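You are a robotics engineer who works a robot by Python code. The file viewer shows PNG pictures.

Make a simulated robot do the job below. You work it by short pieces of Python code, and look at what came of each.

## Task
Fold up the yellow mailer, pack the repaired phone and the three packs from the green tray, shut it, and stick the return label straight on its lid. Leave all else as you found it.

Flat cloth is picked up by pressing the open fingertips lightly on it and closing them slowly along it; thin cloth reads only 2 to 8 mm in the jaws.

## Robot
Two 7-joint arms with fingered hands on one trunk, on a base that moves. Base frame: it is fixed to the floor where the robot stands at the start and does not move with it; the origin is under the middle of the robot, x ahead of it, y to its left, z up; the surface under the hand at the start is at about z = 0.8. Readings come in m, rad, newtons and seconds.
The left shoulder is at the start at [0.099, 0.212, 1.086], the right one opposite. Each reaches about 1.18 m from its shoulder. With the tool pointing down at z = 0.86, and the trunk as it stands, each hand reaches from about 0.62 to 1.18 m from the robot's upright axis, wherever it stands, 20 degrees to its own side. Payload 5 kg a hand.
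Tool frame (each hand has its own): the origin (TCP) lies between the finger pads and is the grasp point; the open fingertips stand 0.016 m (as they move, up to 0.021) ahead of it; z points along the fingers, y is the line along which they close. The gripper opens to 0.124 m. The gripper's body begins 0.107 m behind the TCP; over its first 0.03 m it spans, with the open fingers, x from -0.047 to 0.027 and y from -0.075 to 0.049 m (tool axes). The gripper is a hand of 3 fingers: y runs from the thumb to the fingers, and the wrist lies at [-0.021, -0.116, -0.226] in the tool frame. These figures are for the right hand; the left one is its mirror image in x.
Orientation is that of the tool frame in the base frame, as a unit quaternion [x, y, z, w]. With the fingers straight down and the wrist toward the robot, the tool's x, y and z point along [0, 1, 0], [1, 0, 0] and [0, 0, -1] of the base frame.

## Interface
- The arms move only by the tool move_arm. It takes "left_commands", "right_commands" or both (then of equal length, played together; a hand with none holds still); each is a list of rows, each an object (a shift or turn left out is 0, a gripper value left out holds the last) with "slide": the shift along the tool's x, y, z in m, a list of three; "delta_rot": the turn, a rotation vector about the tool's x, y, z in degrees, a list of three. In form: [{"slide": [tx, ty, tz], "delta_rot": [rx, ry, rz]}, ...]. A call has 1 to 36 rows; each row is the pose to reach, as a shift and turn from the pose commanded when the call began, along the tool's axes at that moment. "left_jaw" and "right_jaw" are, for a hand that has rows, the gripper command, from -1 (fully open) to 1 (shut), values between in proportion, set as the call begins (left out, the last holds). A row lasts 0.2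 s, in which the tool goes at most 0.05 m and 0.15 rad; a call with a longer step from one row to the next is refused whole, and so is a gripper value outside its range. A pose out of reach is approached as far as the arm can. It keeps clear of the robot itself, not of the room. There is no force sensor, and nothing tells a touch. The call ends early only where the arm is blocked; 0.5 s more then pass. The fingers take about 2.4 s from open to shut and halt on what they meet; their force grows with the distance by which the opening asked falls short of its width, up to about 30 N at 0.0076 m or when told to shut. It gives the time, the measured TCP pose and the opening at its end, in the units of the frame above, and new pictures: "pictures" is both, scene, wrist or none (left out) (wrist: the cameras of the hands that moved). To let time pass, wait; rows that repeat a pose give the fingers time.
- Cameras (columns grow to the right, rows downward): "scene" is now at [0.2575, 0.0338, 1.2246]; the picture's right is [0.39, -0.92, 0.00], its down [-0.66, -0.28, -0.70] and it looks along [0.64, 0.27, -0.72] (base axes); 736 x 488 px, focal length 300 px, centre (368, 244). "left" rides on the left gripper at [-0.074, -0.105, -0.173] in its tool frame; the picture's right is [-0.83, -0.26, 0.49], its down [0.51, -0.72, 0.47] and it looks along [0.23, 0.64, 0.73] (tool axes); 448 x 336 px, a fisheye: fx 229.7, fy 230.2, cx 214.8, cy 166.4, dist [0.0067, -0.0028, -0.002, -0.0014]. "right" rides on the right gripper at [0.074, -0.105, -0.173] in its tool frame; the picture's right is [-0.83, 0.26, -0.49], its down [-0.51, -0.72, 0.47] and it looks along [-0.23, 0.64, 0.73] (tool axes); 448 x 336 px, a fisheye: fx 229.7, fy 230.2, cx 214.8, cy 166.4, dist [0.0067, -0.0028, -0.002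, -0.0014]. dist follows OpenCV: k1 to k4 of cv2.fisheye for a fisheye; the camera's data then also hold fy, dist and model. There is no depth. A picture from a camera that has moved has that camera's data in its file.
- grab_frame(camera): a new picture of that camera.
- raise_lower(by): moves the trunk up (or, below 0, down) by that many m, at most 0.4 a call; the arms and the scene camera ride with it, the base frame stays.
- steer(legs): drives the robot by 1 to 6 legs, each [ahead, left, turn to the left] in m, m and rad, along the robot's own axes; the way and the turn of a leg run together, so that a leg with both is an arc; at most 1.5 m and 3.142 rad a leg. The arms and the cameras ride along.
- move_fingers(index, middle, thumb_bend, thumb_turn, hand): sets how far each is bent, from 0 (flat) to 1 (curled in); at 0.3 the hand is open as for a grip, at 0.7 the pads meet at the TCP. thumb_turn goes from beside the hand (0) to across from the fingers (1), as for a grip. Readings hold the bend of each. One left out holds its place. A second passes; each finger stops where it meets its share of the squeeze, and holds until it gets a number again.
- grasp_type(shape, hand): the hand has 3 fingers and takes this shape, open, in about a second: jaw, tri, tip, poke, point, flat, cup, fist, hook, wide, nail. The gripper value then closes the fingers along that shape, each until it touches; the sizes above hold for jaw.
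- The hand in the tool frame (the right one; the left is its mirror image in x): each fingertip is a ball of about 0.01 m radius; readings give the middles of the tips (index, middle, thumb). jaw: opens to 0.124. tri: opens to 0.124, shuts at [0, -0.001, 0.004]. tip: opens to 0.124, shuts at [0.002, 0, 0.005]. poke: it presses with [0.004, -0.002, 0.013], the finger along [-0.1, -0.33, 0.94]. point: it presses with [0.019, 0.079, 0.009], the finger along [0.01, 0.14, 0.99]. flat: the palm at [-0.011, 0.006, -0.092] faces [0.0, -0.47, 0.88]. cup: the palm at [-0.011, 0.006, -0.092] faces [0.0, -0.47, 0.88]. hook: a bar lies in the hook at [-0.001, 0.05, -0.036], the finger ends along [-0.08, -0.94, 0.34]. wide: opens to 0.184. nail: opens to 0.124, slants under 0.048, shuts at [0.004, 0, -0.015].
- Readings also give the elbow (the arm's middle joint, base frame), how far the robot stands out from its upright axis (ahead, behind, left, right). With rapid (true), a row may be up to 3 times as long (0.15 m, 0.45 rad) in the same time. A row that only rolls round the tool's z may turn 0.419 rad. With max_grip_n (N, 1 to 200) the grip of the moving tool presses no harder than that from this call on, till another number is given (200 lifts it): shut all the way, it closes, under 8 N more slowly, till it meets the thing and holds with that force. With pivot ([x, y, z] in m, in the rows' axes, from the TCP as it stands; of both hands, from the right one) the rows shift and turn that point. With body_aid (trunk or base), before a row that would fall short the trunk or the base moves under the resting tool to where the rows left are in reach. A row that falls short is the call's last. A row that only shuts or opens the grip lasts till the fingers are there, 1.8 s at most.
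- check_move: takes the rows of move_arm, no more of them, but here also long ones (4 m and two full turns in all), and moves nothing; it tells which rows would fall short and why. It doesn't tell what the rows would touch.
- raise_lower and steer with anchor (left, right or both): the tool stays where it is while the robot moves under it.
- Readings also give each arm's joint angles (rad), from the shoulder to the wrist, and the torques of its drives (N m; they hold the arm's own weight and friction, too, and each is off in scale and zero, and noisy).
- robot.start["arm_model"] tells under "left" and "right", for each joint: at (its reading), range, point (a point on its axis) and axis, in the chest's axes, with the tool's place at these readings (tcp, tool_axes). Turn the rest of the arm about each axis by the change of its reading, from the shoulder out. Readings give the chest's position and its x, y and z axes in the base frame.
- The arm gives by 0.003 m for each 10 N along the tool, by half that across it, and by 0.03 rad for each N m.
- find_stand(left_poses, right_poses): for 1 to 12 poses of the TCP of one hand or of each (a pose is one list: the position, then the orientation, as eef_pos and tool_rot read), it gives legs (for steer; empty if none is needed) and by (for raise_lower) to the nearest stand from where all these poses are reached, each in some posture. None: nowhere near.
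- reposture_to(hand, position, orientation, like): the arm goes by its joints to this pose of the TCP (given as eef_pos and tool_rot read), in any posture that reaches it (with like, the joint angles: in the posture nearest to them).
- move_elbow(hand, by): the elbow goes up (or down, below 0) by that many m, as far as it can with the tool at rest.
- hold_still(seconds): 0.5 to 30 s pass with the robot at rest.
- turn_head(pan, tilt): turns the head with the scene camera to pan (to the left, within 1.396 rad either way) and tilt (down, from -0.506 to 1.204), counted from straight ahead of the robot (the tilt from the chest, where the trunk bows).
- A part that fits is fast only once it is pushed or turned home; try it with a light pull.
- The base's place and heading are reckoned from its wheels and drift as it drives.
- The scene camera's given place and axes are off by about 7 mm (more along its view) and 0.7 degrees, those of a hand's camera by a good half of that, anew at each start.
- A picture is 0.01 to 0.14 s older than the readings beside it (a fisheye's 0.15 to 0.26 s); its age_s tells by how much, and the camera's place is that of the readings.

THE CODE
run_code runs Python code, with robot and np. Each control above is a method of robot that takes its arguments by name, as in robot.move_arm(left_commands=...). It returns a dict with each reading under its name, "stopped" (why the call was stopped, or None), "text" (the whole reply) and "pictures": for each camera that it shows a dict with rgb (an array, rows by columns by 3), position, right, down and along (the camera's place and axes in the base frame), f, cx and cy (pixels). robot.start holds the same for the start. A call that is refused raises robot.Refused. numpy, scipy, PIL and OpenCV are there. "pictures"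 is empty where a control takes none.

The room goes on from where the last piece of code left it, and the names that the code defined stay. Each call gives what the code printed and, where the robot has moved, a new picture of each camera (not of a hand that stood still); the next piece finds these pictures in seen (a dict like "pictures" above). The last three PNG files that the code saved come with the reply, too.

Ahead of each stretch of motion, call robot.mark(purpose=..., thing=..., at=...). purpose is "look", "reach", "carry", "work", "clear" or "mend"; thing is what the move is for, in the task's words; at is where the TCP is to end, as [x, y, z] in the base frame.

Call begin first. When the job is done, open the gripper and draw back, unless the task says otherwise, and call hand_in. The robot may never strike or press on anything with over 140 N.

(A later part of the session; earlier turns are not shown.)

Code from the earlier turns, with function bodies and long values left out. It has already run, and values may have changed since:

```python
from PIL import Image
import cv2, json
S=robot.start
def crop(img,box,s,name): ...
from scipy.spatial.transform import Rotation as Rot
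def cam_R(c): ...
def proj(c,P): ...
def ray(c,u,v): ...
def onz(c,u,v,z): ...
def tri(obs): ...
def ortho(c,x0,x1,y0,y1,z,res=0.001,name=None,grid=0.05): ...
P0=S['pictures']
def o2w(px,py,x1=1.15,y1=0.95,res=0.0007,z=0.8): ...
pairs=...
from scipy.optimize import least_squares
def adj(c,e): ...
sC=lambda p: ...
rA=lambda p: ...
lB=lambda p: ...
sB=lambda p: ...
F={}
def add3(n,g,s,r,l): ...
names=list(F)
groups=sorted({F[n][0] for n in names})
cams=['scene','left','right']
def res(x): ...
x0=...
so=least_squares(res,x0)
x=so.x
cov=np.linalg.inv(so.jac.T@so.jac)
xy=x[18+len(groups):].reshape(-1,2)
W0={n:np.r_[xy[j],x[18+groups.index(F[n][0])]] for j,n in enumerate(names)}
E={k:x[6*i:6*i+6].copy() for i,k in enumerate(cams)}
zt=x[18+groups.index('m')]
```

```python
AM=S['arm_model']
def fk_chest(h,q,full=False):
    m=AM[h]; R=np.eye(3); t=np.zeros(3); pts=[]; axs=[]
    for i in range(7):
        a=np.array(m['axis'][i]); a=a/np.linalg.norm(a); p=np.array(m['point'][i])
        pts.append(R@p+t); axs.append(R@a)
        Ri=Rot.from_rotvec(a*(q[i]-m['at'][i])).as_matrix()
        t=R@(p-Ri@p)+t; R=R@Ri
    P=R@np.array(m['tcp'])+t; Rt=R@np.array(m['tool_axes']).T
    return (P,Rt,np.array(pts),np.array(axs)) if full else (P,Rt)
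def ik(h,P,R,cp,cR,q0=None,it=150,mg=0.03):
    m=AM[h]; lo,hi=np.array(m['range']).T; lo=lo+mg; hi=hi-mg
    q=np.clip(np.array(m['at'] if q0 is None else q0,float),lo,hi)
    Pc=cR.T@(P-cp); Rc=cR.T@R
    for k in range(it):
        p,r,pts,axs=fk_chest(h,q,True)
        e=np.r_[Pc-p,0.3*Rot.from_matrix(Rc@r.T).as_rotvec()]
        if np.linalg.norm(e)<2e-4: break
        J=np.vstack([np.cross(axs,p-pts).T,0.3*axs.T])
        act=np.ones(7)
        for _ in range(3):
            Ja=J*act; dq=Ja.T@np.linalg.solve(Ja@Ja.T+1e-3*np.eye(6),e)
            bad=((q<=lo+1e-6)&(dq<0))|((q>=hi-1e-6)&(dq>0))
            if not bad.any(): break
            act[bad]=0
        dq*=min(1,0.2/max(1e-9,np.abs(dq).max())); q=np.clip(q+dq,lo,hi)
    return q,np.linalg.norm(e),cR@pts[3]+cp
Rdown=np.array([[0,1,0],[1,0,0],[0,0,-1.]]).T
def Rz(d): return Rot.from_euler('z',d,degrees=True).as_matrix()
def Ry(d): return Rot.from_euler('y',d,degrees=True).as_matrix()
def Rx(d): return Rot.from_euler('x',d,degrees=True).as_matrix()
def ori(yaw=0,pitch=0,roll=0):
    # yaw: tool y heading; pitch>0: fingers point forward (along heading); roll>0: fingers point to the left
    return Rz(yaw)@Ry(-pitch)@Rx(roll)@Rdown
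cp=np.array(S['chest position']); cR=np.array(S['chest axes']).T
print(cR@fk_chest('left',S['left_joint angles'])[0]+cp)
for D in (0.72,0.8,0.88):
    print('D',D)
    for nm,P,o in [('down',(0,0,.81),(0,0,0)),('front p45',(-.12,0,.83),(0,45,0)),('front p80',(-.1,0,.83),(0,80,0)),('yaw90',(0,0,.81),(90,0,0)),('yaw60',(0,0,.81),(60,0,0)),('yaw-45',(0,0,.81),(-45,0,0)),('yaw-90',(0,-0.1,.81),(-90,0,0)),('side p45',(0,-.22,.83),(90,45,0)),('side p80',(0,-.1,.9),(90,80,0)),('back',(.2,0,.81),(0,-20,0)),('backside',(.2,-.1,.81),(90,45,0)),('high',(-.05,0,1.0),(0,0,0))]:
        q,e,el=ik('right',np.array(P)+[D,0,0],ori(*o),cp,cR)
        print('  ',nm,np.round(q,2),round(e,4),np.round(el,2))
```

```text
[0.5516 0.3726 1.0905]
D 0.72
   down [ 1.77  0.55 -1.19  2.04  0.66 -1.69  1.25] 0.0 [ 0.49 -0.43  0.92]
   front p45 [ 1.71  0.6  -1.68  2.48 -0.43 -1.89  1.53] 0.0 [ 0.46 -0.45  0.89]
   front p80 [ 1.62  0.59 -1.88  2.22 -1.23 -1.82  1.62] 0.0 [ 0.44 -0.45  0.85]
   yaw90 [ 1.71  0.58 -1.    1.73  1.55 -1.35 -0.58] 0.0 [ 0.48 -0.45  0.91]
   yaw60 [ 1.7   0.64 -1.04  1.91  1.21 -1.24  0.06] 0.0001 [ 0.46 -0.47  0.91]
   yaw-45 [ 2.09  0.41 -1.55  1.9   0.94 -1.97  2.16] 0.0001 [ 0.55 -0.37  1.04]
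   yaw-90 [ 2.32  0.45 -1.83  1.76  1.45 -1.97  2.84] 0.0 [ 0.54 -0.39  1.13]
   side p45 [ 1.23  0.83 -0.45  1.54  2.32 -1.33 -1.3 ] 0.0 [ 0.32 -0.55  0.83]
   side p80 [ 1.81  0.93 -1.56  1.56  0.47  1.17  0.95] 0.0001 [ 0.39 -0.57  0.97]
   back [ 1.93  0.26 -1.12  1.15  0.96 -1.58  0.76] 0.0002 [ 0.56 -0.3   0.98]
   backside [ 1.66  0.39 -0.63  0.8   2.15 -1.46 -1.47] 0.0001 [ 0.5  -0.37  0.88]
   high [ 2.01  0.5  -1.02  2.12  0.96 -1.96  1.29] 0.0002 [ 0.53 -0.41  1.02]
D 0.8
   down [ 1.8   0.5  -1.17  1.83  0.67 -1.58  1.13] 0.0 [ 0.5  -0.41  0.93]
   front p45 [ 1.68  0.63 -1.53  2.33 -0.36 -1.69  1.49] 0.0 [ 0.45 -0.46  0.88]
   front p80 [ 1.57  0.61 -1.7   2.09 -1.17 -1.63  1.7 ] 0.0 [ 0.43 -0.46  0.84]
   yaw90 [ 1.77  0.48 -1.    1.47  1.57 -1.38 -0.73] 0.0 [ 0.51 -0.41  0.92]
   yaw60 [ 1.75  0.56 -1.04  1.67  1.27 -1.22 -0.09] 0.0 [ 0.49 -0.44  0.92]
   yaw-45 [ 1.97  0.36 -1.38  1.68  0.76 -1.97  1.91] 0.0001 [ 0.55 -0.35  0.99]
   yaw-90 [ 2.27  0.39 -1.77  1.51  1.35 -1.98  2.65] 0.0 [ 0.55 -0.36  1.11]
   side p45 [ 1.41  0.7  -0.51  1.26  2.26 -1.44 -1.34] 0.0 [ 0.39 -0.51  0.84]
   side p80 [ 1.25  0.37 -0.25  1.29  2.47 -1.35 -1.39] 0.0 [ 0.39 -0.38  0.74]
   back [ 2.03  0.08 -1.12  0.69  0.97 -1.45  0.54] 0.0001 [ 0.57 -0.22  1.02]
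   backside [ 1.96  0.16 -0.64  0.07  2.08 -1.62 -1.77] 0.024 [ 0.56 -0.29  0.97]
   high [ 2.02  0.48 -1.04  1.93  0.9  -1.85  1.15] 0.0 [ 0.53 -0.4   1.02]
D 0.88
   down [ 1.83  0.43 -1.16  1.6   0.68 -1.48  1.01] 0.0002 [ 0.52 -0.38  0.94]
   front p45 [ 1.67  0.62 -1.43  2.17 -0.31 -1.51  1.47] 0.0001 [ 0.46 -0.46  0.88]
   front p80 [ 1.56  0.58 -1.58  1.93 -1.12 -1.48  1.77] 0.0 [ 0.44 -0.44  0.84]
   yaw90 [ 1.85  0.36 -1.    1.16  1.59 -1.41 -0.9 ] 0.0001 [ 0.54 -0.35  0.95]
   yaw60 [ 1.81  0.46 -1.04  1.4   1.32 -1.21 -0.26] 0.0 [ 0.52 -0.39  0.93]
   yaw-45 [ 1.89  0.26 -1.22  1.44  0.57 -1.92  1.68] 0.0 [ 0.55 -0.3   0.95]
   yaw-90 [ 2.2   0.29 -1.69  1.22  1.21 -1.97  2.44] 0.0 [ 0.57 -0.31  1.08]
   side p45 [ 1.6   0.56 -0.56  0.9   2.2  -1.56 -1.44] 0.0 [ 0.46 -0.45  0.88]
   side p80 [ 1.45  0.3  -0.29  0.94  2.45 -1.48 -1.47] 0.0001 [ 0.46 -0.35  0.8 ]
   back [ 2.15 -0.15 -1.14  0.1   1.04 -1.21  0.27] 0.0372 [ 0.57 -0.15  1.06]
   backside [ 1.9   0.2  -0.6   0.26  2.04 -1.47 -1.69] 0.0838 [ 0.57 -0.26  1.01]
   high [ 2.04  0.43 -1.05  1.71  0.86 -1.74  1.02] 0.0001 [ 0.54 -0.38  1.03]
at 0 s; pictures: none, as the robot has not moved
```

```python
def pose(r,h): return np.array(r[h+'_eef_pos'],float),Rot.from_quat(r[h+'_tool_rot']).as_matrix()
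def tips(r,h):
    P,R=pose(r,h); return np.array(r[h+'_fingertips'])@R.T+P
def view(c,box,s,name,pts=(),lines=(),rad=None):
    im=Image.fromarray(np.asarray(c['rgb']).astype(np.uint8)).crop(box)
    im=np.array(im.resize((im.width*s,im.height*s),Image.LANCZOS))
    f=lambda P:tuple(int(round(v)) for v in np.clip((proj(c,P)-box[:2])*s,-1e4,1e4))
    for P in pts:
        cv2.drawMarker(im,f(P),(255,0,0),cv2.MARKER_CROSS,7,1)
        if rad:
            d=np.linalg.norm(np.asarray(P)-c['position']); cv2.circle(im,f(P),int(rad/d*c['f']*s),(255,0,0),1)
    for A,B in lines:
        Q=np.linspace(A,B,6)
        for i in range(5): cv2.line(im,f(Q[i]),f(Q[i+1]),(255,0,0),1,cv2.LINE_AA)
    if name: Image.fromarray(im).save(name)
    return im
c=adj(P0['scene'],E['scene'])
a=view(c,(120,0,290,150),6,None,tips(S,'left'),rad=0.01)
b=view(c,(550,40,660,190),6,None,tips(S,'right'),rad=0.01)
Image.fromarray(np.hstack([a,b])).save('a.png')
a=view(adj(P0['left'],E['left']),(130,100,280,320),5,None,tips(S,'left'),rad=0.01)
b=view(adj(P0['right'],E['right']),(160,100,310,320),5,None,tips(S,'right'),rad=0.01)
Image.fromarray(np.hstack([a,b])).save('b.png')
for uv in [(0,232),(100,267),(200,281),(243,378)]: print(onz(c,*uv,0))
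```

```text
[0.6082 2.7029 0.    ]
[0.6602 1.8314 0.    ]
[0.8005 1.2442 0.    ]
[0.4916 0.7034 0.    ]
at 0 s; pictures: a.png, b.png
```

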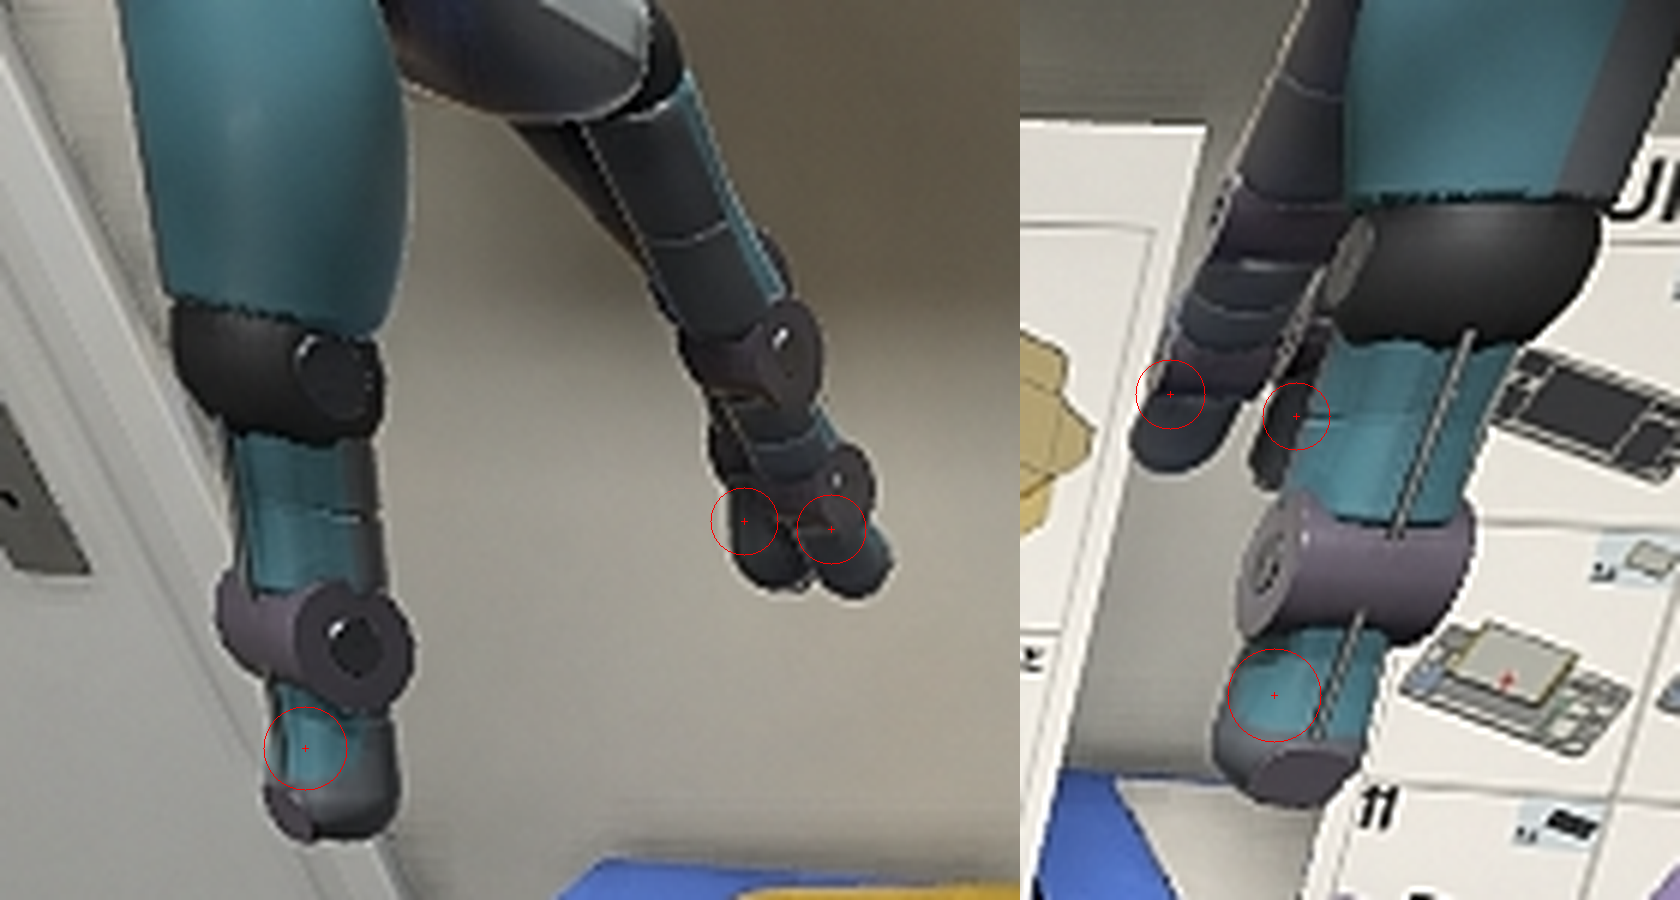

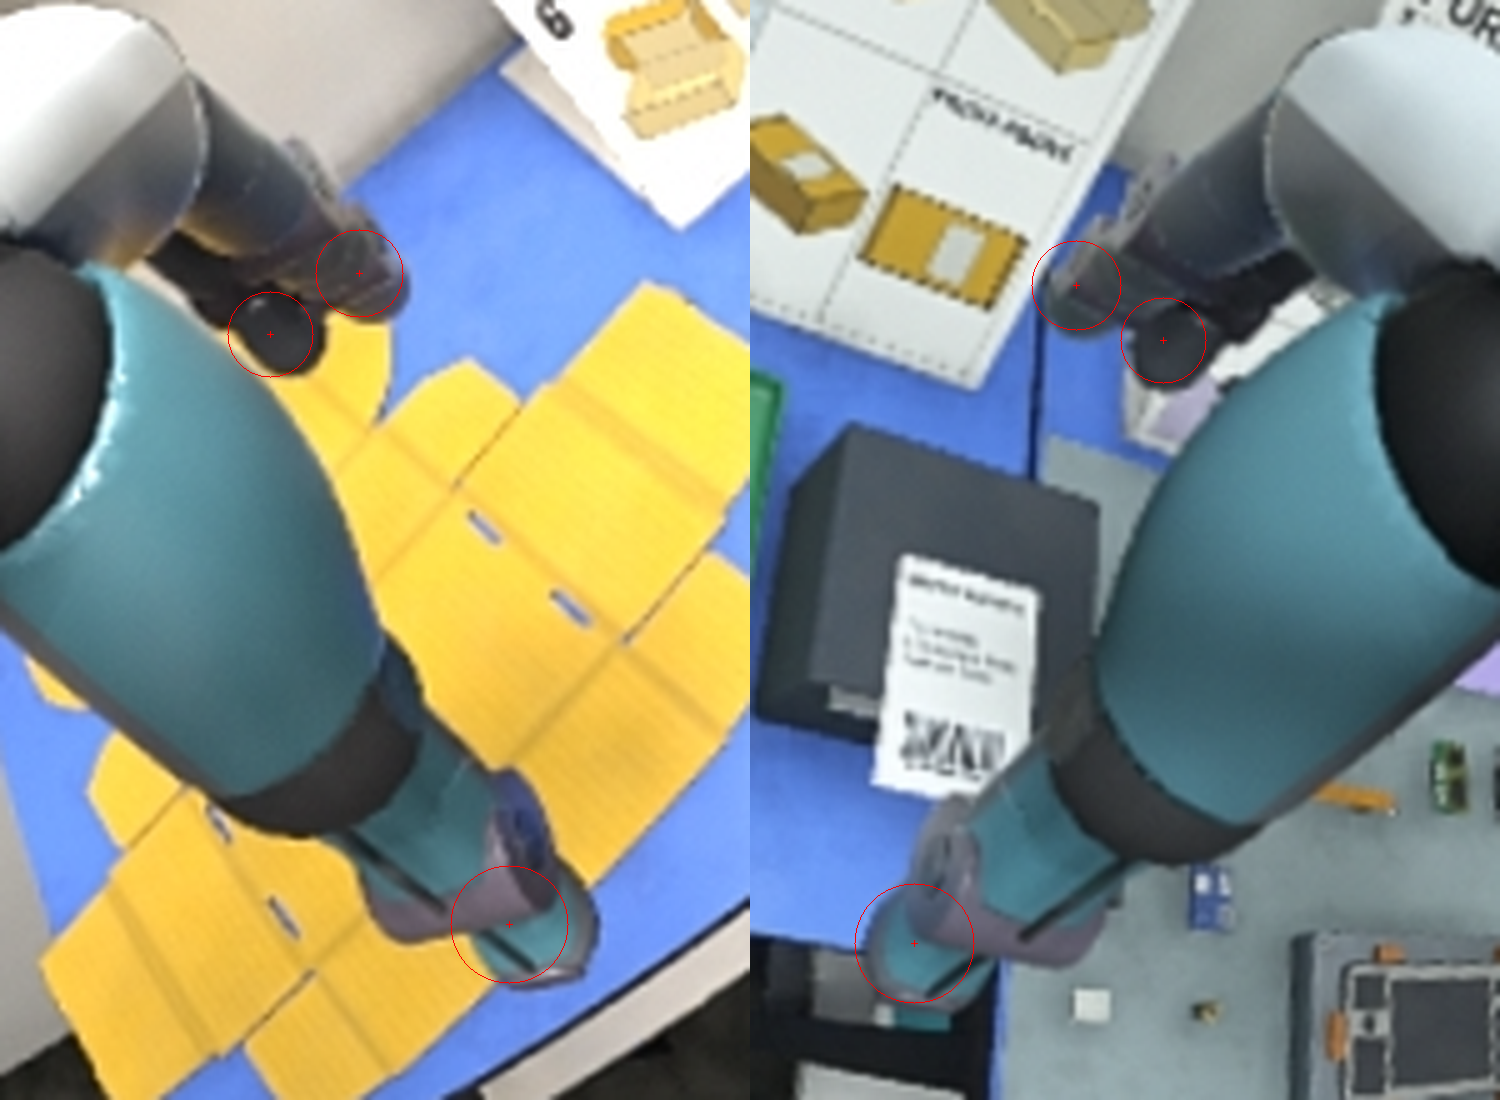

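```python
tl,tr=tips(S,'left'),tips(S,'right')
KN=[('scene',tl[2],(175.5,130.8),1.5),('scene',tl[0],(262.2,93.7),1),('scene',tl[1],(248.3,92.2),1),('scene',tr[2],(594.7,164.2),1.5),('scene',tr[0],(575.3,112.2),1),
('left',tl[0],(130+365/5,100+277/5),1),('left',tl[1],(130+280/5,100+334/5),1),('left',tl[2],(130+535/5,100+930/5),2),
('right',tr[0],(160+335/5,100+291/5),1),('right',tr[1],(160+420/5,100+347/5),1),('right',tr[2],(160+172/5,100+950/5),2)]
def res2(x):
    C={k:adj(P0[k],x[6*i:6*i+6]) for i,k in enumerate(cams)}
    return np.r_[res(x),np.concatenate([(proj(C[k],P)-uv)/s for k,P,uv,s in KN])]
so=least_squares(res2,x);x=so.x
print(so.cost);print(x[:18].reshape(3,6));print(so.fun[-22:])
cov=np.linalg.inv(so.jac.T@so.jac)
print({g:(round(float(x[18+i]),4),round(float(cov[18+i,18+i]**.5),4)) for i,g in enumerate(groups)})
xy=x[18+len(groups):].reshape(-1,2)
W0={n:np.r_[xy[j],x[18+groups.index(F[n][0])]] for j,n in enumerate(names)}
E={k:x[6*i:6*i+6].copy() for i,k in enumerate(cams)}
ctr=np.mean([W0['m%d'%i] for i in (4,5,6,7)],0); d=W0['m4']+W0['m5']-W0['m6']-W0['m7']; th=np.arctan2(d[1],d[0])-np.pi/2
print(ctr,np.degrees(th),np.linalg.norm(d)/2)
goal=ctr[:2]-0.75*np.array([np.cos(th),np.sin(th)])
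b0=np.array(S['robot x, y, heading']); dth=th-b0[2]
v=Rz(-np.degrees(b0[2]+dth/2))[:2,:2]@(goal-b0[:2])/np.sinc(dth/2/np.pi)
print(goal,v,dth)
robot.mark(purpose='reach',thing='yellow mailer',at=[0.6,0.45,1.08])
r=robot.steer(legs=[[float(v[0]),float(v[1]),float(dth)]])
print(r['text'])
P1=r['pictures']
r=robot.turn_head(pan=-0.1,tilt=0.798)
```

```text
45.65610415641958
[[-0.002  -0.0106 -0.0031  0.0147 -0.0153  0.0058]
 [-0.0018  0.0013 -0.005  -0.0006  0.0077 -0.0051]
 [-0.0009 -0.0021 -0.0035 -0.0021 -0.0017  0.0031]]
[-0.0637  0.0002 -0.6249 -0.4723 -1.1889 -0.5325 -0.0943 -0.8032  1.3985 -0.7471  0.8446  0.2007  0.3212  0.83   -1.457  -1.2187 -0.5373  0.8763 -0.546
  0.3284  0.3883 -1.179 ]
{'g': (0.8152, 0.0022), 'l': (0.8775, 0.0022), 'm': (0.8037, 0.0025), 'mm0': (0.8063, 0.0038), 'mm1': (0.8068, 0.0034), 'mm2': (0.8016, 0.0028), 'mm3': (0.7996, 0.0026), 'mm9': (0.8025, 0.0026), 'o': (0.8178, 0.0023), 'sp': (0.811, 0.0022)}
[0.6467 0.526  0.8037] 24.104881670633112 0.2021970432117899
[-0.0379  0.2196] [0.0113 0.2225] 0.4247095509561791
clock: 3.0
left_eef_pos: [0.3121, 0.7895, 1.0899]
left_tool_rot: [0.543, 0.84, 0.001, 0.0]
left_finger_gap: 0.1238
left_shape: jaw
left_bend: [0.3, 0.3, 0.3, 0.97]
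left_fingertips: [[-0.0095, 0.0715, 0.0047], [0.0159, 0.0705, 0.0052], [0.0001, -0.0714, 0.0021]]
left_joint angles: [1.553, 1.244, -0.166, 2.292, 1.408, -1.868, 0.768]
left_joint torques: [15.94, 20.05, 13.94, -3.47, -0.84, 1.15, 0.5]
left_elbow: [-0.0846, 0.9278, 1.0188]
right_eef_pos: [0.5975, 0.4419, 1.0787]
right_tool_rot: [0.542, 0.84, -0.001, 0.0]
right_finger_gap: 0.1238
right_shape: jaw
right_bend: [0.3, 0.3, 0.3, 0.97]
right_fingertips: [[0.009, 0.0707, 0.0036], [-0.016, 0.0725, 0.0054], [0.0005, -0.0719, 0.0016]]
right_joint angles: [2.082, 0.578, -0.901, 2.103, 1.084, -2.011, 1.197]
right_joint torques: [38.47, 1.69, 14.12, -1.81, -0.95, 0.5, -0.03]
right_elbow: [0.6167, 0.0229, 1.0581]
trunk travel left (down, up): [-0.275, 0.288]
robot x, y, heading: [-0.0356, 0.2229, 0.427]
stands out: [0.765, 0.297, 0.757, 0.541]
chest position: [0.0391, 0.2578, 1.0963]
chest axes: [[0.7359, 0.3324, -0.59], [-0.4119, 0.9112, -0.0003], [0.5375, 0.2432, 0.8074]]
head pan, tilt: [0.401, 0.798]
at 4 s; pictures: scene, right, left
```

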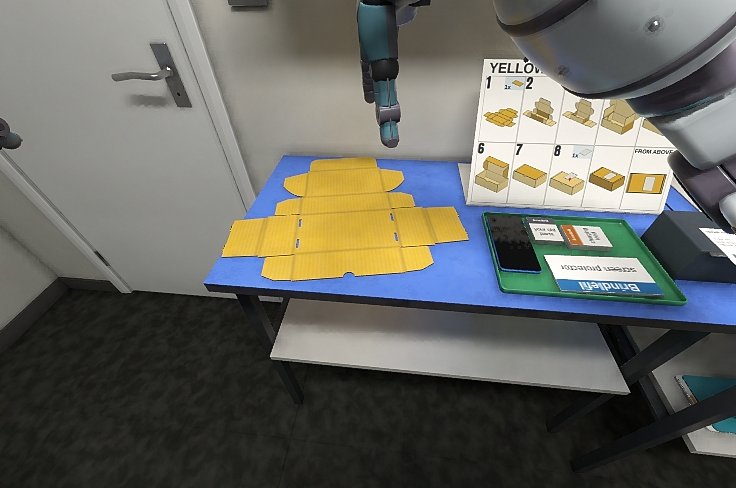

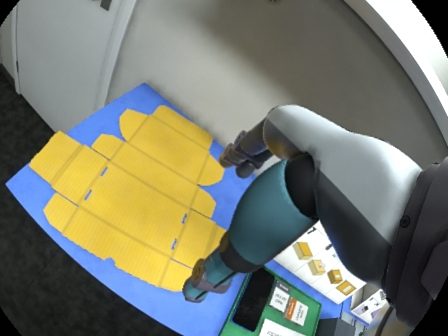

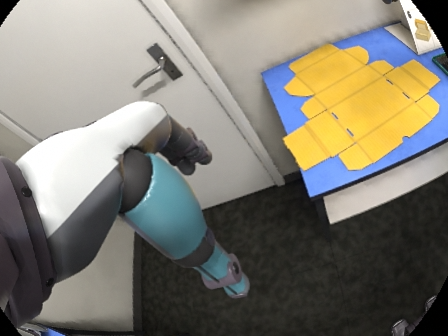

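```python
WO=np.array([0.6467,0.526,0.8]); WR=Rz(24.1)
def w2b(p): return np.asarray(p,float)@WR.T+WO
def b2w(p): return (np.asarray(p,float)-WO)@WR
def cw(c,k):
    d=adj(c,E[k]); d['position']=b2w(d['position'])
    for a in('right','down','along'): d[a]=WR.T@d[a]
    d['name']=k
    return d
def grab(k,n=4):
    cs=[robot.grab_frame(camera=k)['pictures'][k] for _ in range(n)]
    c=dict(cs[-1]); c['rgb']=np.mean([x['rgb'].astype(float) for x in cs],0).round().astype(np.uint8)
    return c
def snap(n=3):
    global RAW,C
    RAW={k:grab(k,n) for k in cams}; C={k:cw(RAW[k],k) for k in cams}
    return C
snap(4); RAW2=RAW; R2=r
for k,n in zip(cams,'abc'):
    ortho(C[k],-0.17,0.37,-0.28,0.28,0.003,0.0005,n+'.png')
```

```text
at 4 s; pictures: a.png, b.png, c.png
```

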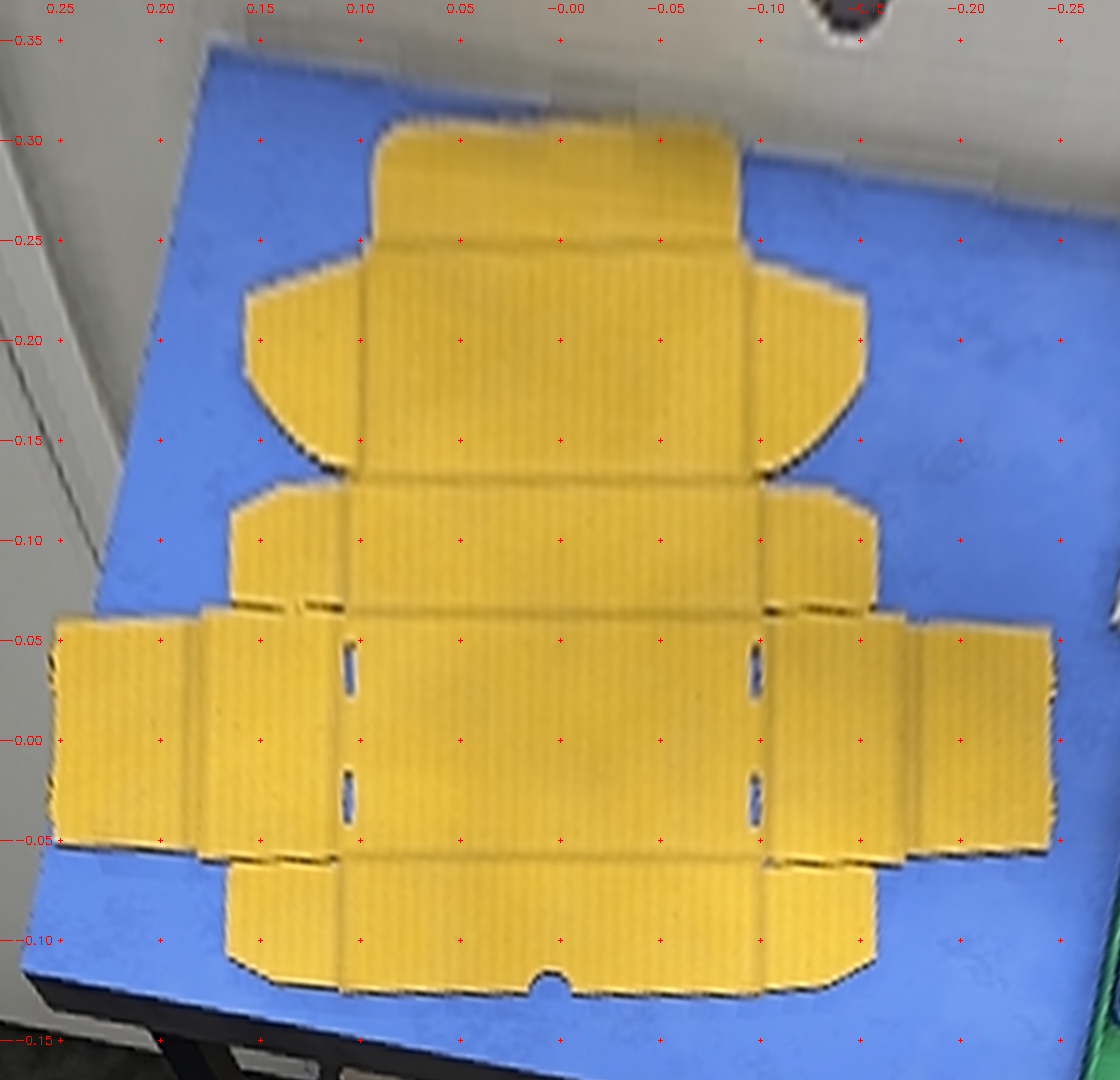

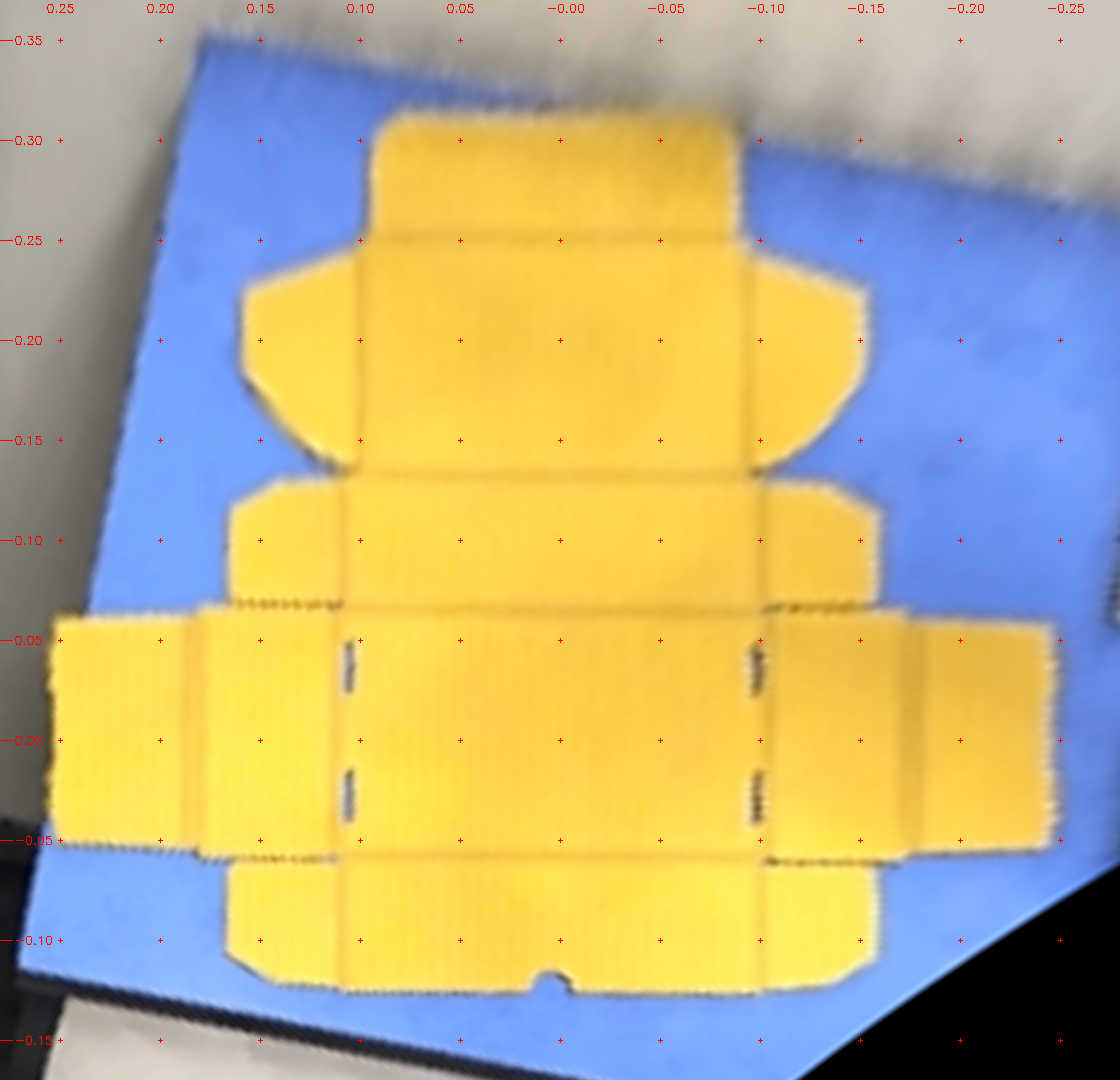

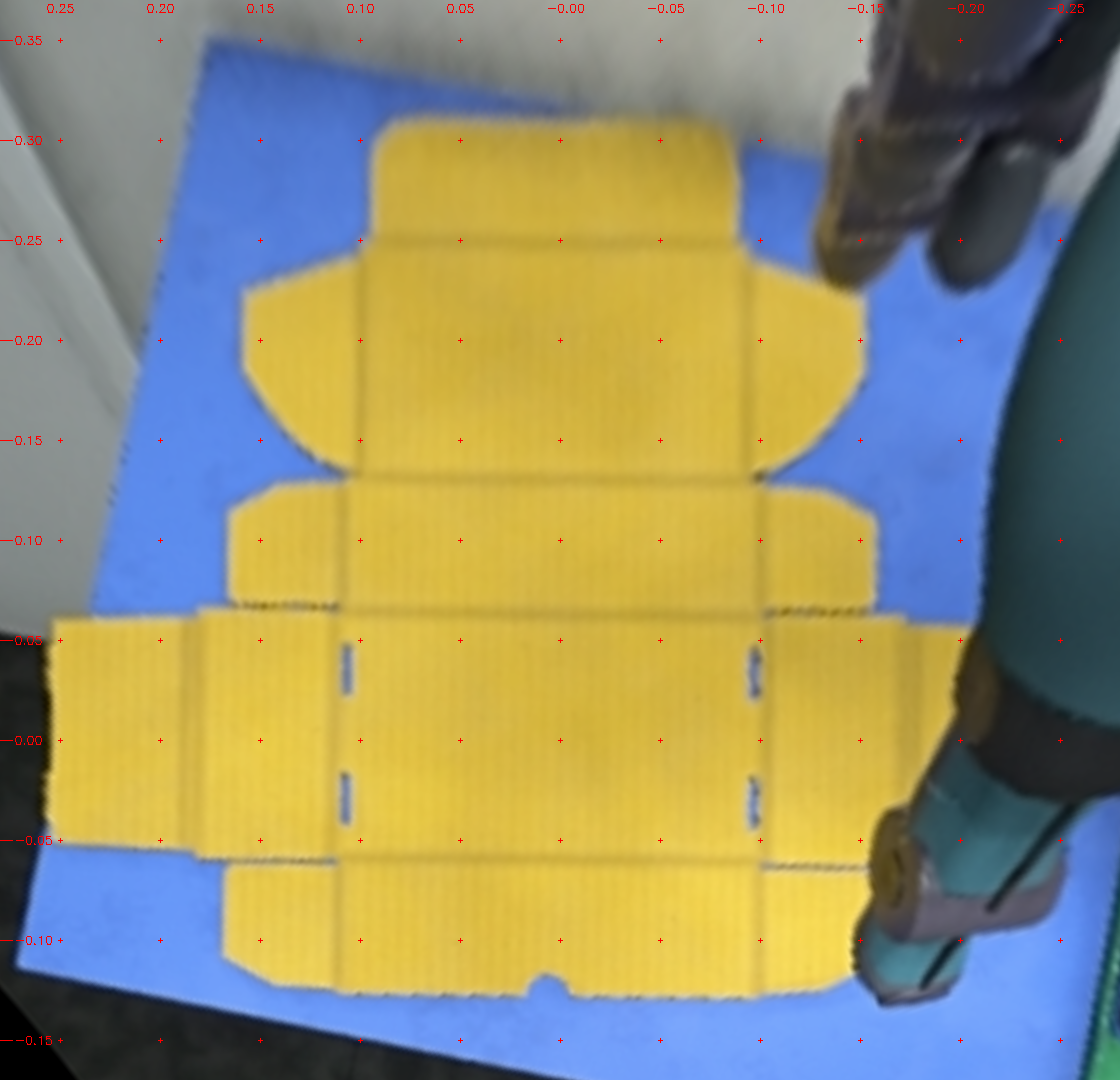

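```python
WO=w2b([0.0025,0.0045,0]); WR=Rz(24.1-0.6)
C={k:cw(RAW[k],k) for k in cams}
a_,b_,H_=0.0615,0.1085,0.067
BOX=dict(x=0,y=0,yaw=0,z=0.002)
ANG={k:0. for k in 'F B lid tuck eFL eFR eBL eBR wL wR sL sR rL rR iL iR'.split()}
def hinge(p,ax,deg):
    R=Rot.from_rotvec(np.array(ax,float)*np.radians(deg)).as_matrix(); T=np.eye(4); T[:3,:3]=R; p=np.array([p[0],p[1],0.]); T[:3,3]=p-R@p; return T
def frames(A=None,Bx=None):
    A={**ANG,**(A or {})}; Bx={**BOX,**(Bx or {})}
    T0=np.eye(4); T0[:3,:3]=Rz(Bx['yaw'])@Ry(Bx.get('pitch',0))@Rx(Bx.get('roll',0)); T0[:3,3]=[Bx['x'],Bx['y'],Bx['z']]
    T={'base':T0}
    T['F']=T0@hinge((-a_,0),(0,1,0),A['F']); T['B']=T0@hinge((a_,0),(0,-1,0),A['B'])
    T['lid']=T['B']@hinge((a_+H_,0),(0,-1,0),A['lid']); T['tuck']=T['lid']@hinge((0.2465,0),(0,-1,0),A['tuck'])
    for n,s in(('L',1),('R',-1)):
        T['eF'+n]=T['F']@hinge((0,s*.105),(s,0,0),A['eF'+n]); T['eB'+n]=T['B']@hinge((0,s*.105),(s,0,0),A['eB'+n])
        T['w'+n]=T['lid']@hinge((0,s*.096),(s,0,0),A['w'+n])
        T['s'+n]=T0@hinge((0,s*b_),(s,0,0),A['s'+n]); T['r'+n]=T['s'+n]@hinge((0,s*.176),(s,0,0),A['r'+n]); T['i'+n]=T['r'+n]@hinge((0,s*.183),(s,0,0),A['i'+n])
    return T
POLY={'base':[(-a_,-b_),(-a_,b_),(a_,b_),(a_,-b_)],
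'F':[(-a_,-.105),(-a_-H_,-.105),(-a_-H_,-.01),(-a_-H_+.01,-.005),(-a_-H_+.01,.005),(-a_-H_,.01),(-a_-H_,.105),(-a_,.105)],
'B':[(a_,-.105),(a_+H_,-.105),(a_+H_,.105),(a_,.105)],
'lid':[(a_+H_,-.096),(.2465,-.096),(.2465,.096),(a_+H_,.096)],
'tuck':[(.2465,-.092),(.289,-.092),(.301,-.087),(.3065,-.074),(.3065,.074),(.301,.087),(.289,.092),(.2465,.092)]}
for n,s in(('L',1),('R',-1)):
    for m,t in(('F',-1),('B',1)):
        POLY['e'+m+n]=[(t*(a_+.002),s*.105),(t*(a_+.002),s*.1625),(t*(a_+.05),s*.1625),(t*(a_+.063),s*.139),(t*(a_+.064),s*.105)]
    POLY['w'+n]=[(x,s*y) for x,y in [(.130,.096),(.135,.112),(.147,.128),(.165,.144),(.183,.155),(.221,.155),(.240,.096)]]
    POLY['s'+n]=[(-a_,s*b_),(-a_,s*.176),(a_,s*.176),(a_,s*b_)]
    POLY['r'+n]=[(-.057,s*.176),(-.057,s*.183),(.057,s*.183),(.057,s*.176)]
    POLY['i'+n]=[(-.057,s*.183),(-.056,s*.249),(.056,s*.249),(.057,s*.183)]
def pt(panel,X,Y,Z=0,A=None,Bx=None): return (frames(A,Bx)[panel]@[X,Y,Z,1])[:3]
def polys(A=None,Bx=None):
    T=frames(A,Bx); return {k:(np.c_[np.array(v),np.zeros(len(v)),np.ones(len(v))]@T[k].T)[:,:3] for k,v in POLY.items()}
def blines(A=None,Bx=None,only=None):
    L=[]
    for k,Q in polys(A,Bx).items():
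        if only and k not in only: continue
        L+=[(Q[i],Q[(i+1)%len(Q)]) for i in range(len(Q))]
    return L
# ---- motion helpers (work frame)
last=r
def meas(h,r=None):
    P,R=pose(r or last,h); return b2w(P),WR.T@R
def wtips(h,r=None): return b2w(tips(r or last,h))
CMD={h:meas(h) for h in('left','right')}
def slerp(R0,R1,t): return R0@Rot.from_rotvec(t*Rot.from_matrix(R0.T@R1).as_rotvec()).as_matrix()
def rang(R0,R1): return np.linalg.norm(Rot.from_matrix(R0.T@R1).as_rotvec())
def dense(start,wps,v=0.04,w=0.12):
    K=[start]; ts=[0.]
    for wp in wps:
        P=np.array(wp[0],float); R=K[-1][1] if len(wp)<2 or wp[1] is None else wp[1]; vv=wp[2] if len(wp)>2 else v
        ts.append(ts[-1]+max(np.linalg.norm(P-K[-1][0])/vv,rang(K[-1][1],R)/w,1e-3)); K.append((P,R))
    return K,np.array(ts)
def sample(K,ts,n):
    out=[]
    for t in np.linspace(0,ts[-1],n+1)[1:]:
        i=min(np.searchsorted(ts,t,side='left'),len(ts)-1); i=max(i,1); f=(t-ts[i-1])/(ts[i]-ts[i-1])
        out.append((K[i-1][0]+f*(K[i][0]-K[i-1][0]),slerp(K[i-1][1],K[i][1],f)))
    return out
def plan(left=None,right=None,v=0.04,w=0.12,nmin=1,start=None):
    st=start or CMD
    D={h:dense(st[h],x,v,w) for h,x in(('left',left),('right',right)) if x}
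    n=max(nmin,max(int(np.ceil(d[1][-1]-1e-6)) for d in D.values()))
    return {h:sample(*d,n) for h,d in D.items()}
def rows(h,L):
    P,R=CMD[h]
    return [{'slide':(R.T@(p-P)).tolist(),'delta_rot':np.degrees(Rot.from_matrix(R.T@q).as_rotvec()).tolist()} for p,q in L]
def check(pl):
    n=len(next(iter(pl.values()))); st=int(np.ceil(n/36))
    x=robot.check_move(**{h+'_commands':rows(h,L[::-1][::st][::-1]) for h,L in pl.items()}); print(x['text'] if isinstance(x,dict) else x)
def jac(h,r=None):
    r=r or last; cR=np.array(r['chest axes']).T
    p,R,pts,axs=fk_chest(h,r[h+'_joint angles'],True); M=WR.T@cR
    return np.vstack([M@np.cross(axs,p-pts).T,M@axs.T])
def status(hs=('left','right')):
    for h in hs:
        P,R=meas(h); print(h,'tcp',P,'err mm',np.round((P-CMD[h][0])*1000,1),'rot err deg',np.round(np.degrees(Rot.from_matrix(R@CMD[h][1].T).as_rotvec()),1),'gap',last[h+'_finger_gap'],'bend',last[h+'_bend'])
        print('   tips',wtips(h).round(4).tolist(),'q',np.round(last[h+'_joint angles'],2),'tau',last[h+'_joint torques'],'elbow',b2w(last[h+'_elbow']).round(2))
def run(pl,lj=None,rj=None,quiet=False,**kw):
    global last
    n=len(next(iter(pl.values()))); k=int(np.ceil(n/36)); sz=int(np.ceil(n/k))
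    for i in range(0,n,sz):
        args={h+'_commands':rows(h,L[i:i+sz]) for h,L in pl.items()}
        if lj is not None and i==0: args['left_jaw']=lj
        if rj is not None and i==0: args['right_jaw']=rj
        last=robot.move_arm(**args,**kw)
        for h,L in pl.items(): CMD[h]=L[i:i+sz][-1]
        if last['stopped']:
            print('STOPPED',last['stopped']); print(last['text']); status(); return False
    if not quiet: status(list(pl))
    return True
def go(left=None,right=None,v=0.04,w=0.12,nmin=1,**kw): return run(plan(left,right,v,w,nmin),**kw)
def mark(p,t,at): robot.mark(purpose=p,thing=t,at=[round(float(z),3) for z in w2b(at)])
def do(f,**kw):
    global last
    last=getattr(robot,f)(**kw)
    if last['stopped']: print('STOPPED',last['stopped'])
    return last
print(CMD)
view(C['right'],(0,80,250,310),5,'a.png',lines=blines())
a=view(C['scene'],(365,90,410,155),14,None); b=view(C['right'],(175,250,240,315),14,None); d=view(C['right'],(210,125,275,190),14,None)
Image.fromarray(np.hstack([a,b,d])).save('b.png')
print(last['text'])
```

```text
{'left': (array([-0.2041,  0.3703,  0.29  ]), array([[-0.0129,  0.9999,  0.0017],
       [ 0.9999,  0.0129,  0.0011],
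       [ 0.0011,  0.0017, -1.    ]])), 'right': (array([-0.081 , -0.0623,  0.2786]), array([[-0.0146,  0.9999, -0.0017],
       [ 0.9999,  0.0146, -0.0011],
       [-0.0011, -0.0017, -1.    ]]))}
clock: 4.3
left_eef_pos: [0.3123, 0.7893, 1.09]
left_tool_rot: [0.543, 0.84, 0.001, 0.0]
left_finger_gap: 0.1238
left_shape: jaw
left_bend: [0.3, 0.3, 0.3, 0.97]
left_fingertips: [[-0.0095, 0.0715, 0.0047], [0.0159, 0.0705, 0.0052], [0.0001, -0.0714, 0.0021]]
left_joint angles: [1.553, 1.244, -0.166, 2.292, 1.408, -1.868, 0.768]
left_joint torques: [16.12, 18.9, 13.91, -3.12, -1.02, 1.01, 0.5]
left_elbow: [-0.0846, 0.9278, 1.0188]
right_eef_pos: [0.5977, 0.4417, 1.0786]
right_tool_rot: [0.542, 0.84, -0.001, 0.0]
right_finger_gap: 0.1238
right_shape: jaw
right_bend: [0.3, 0.3, 0.3, 0.97]
right_fingertips: [[0.009, 0.0707, 0.0036], [-0.016, 0.0725, 0.0054], [0.0005, -0.0719, 0.0016]]
right_joint angles: [2.082, 0.578, -0.901, 2.103, 1.084, -2.011, 1.197]
right_joint torques: [38.86, 1.74, 14.45, -1.3, -0.99, 0.6, -0.07]
right_elbow: [0.6167, 0.0229, 1.0581]
trunk travel left (down, up): [-0.275, 0.288]
robot x, y, heading: [-0.0356, 0.223, 0.427]
stands out: [0.765, 0.297, 0.757, 0.541]
chest position: [0.0393, 0.2576, 1.0963]
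chest axes: [[0.7357, 0.3325, -0.59], [-0.4118, 0.9113, 0.0], [0.5377, 0.243, 0.8074]]
head pan, tilt: [-0.099, 0.798]
at 4 s; pictures: a.png
```

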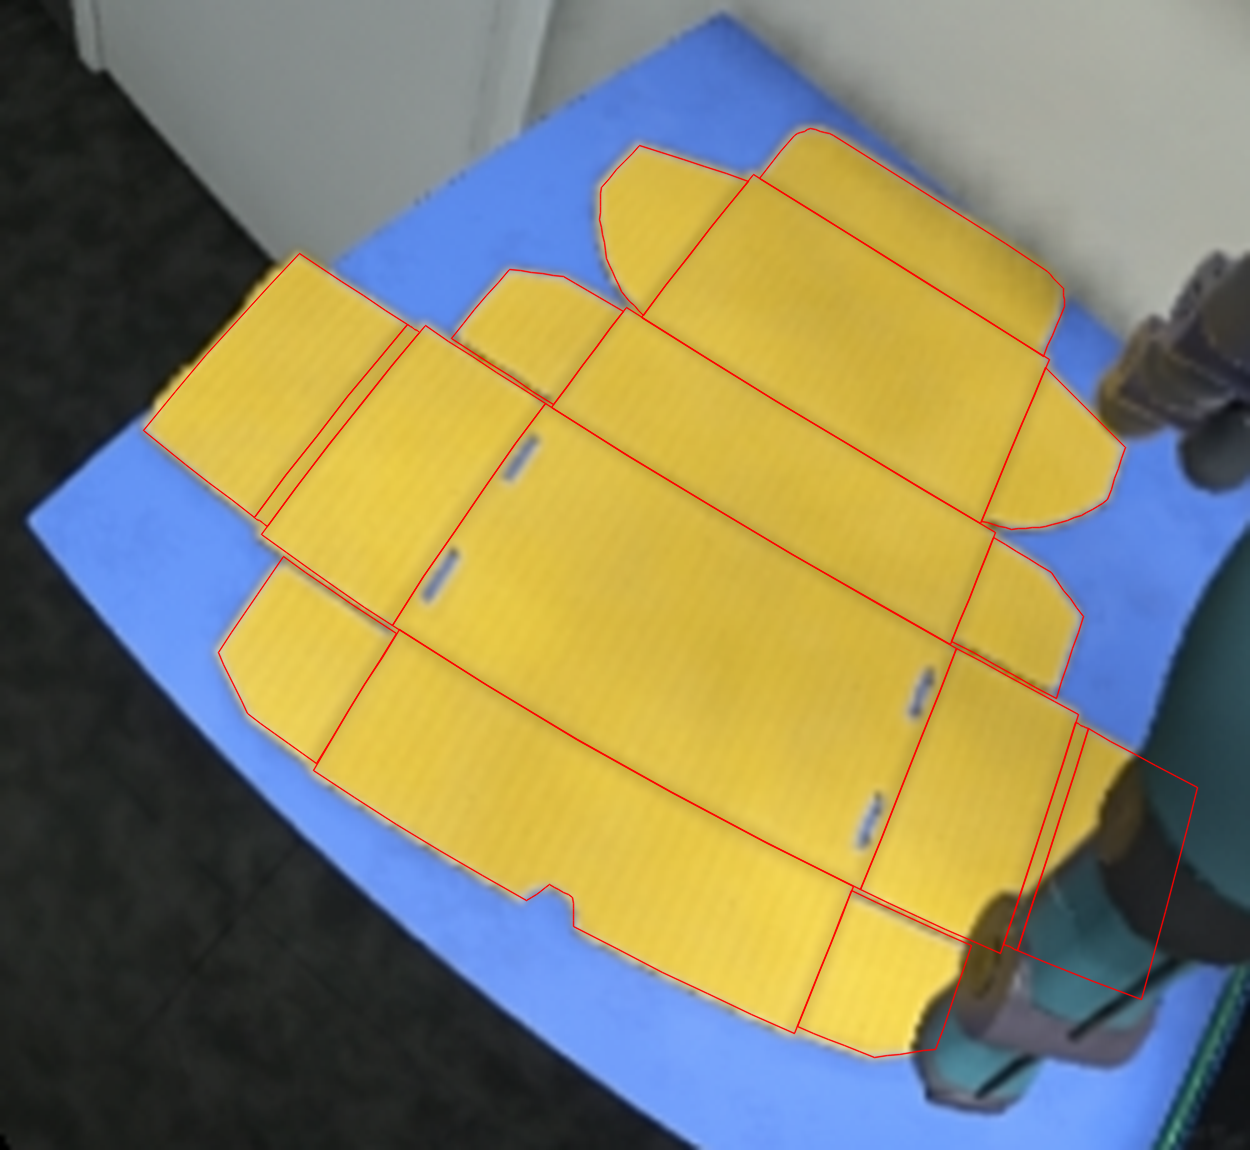

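```python
a=view(C['scene'],(365,90,410,155),10,None); b=view(C['right'],(175,250,230,315),10,None); d=view(C['right'],(210,125,270,190),10,None)
Image.fromarray(np.hstack([a,b,d])).save('b.png')
a=view(C['scene'],(0,105,40,160),12,None); b=view(P0['scene'],(155,95,200,150),12,None); d=view(P0['scene'],(230,55,280,110),12,None)
Image.fromarray(np.hstack([a,b,d])).save('c.png')
```

```text
at 4 s; pictures: b.png, c.png
```

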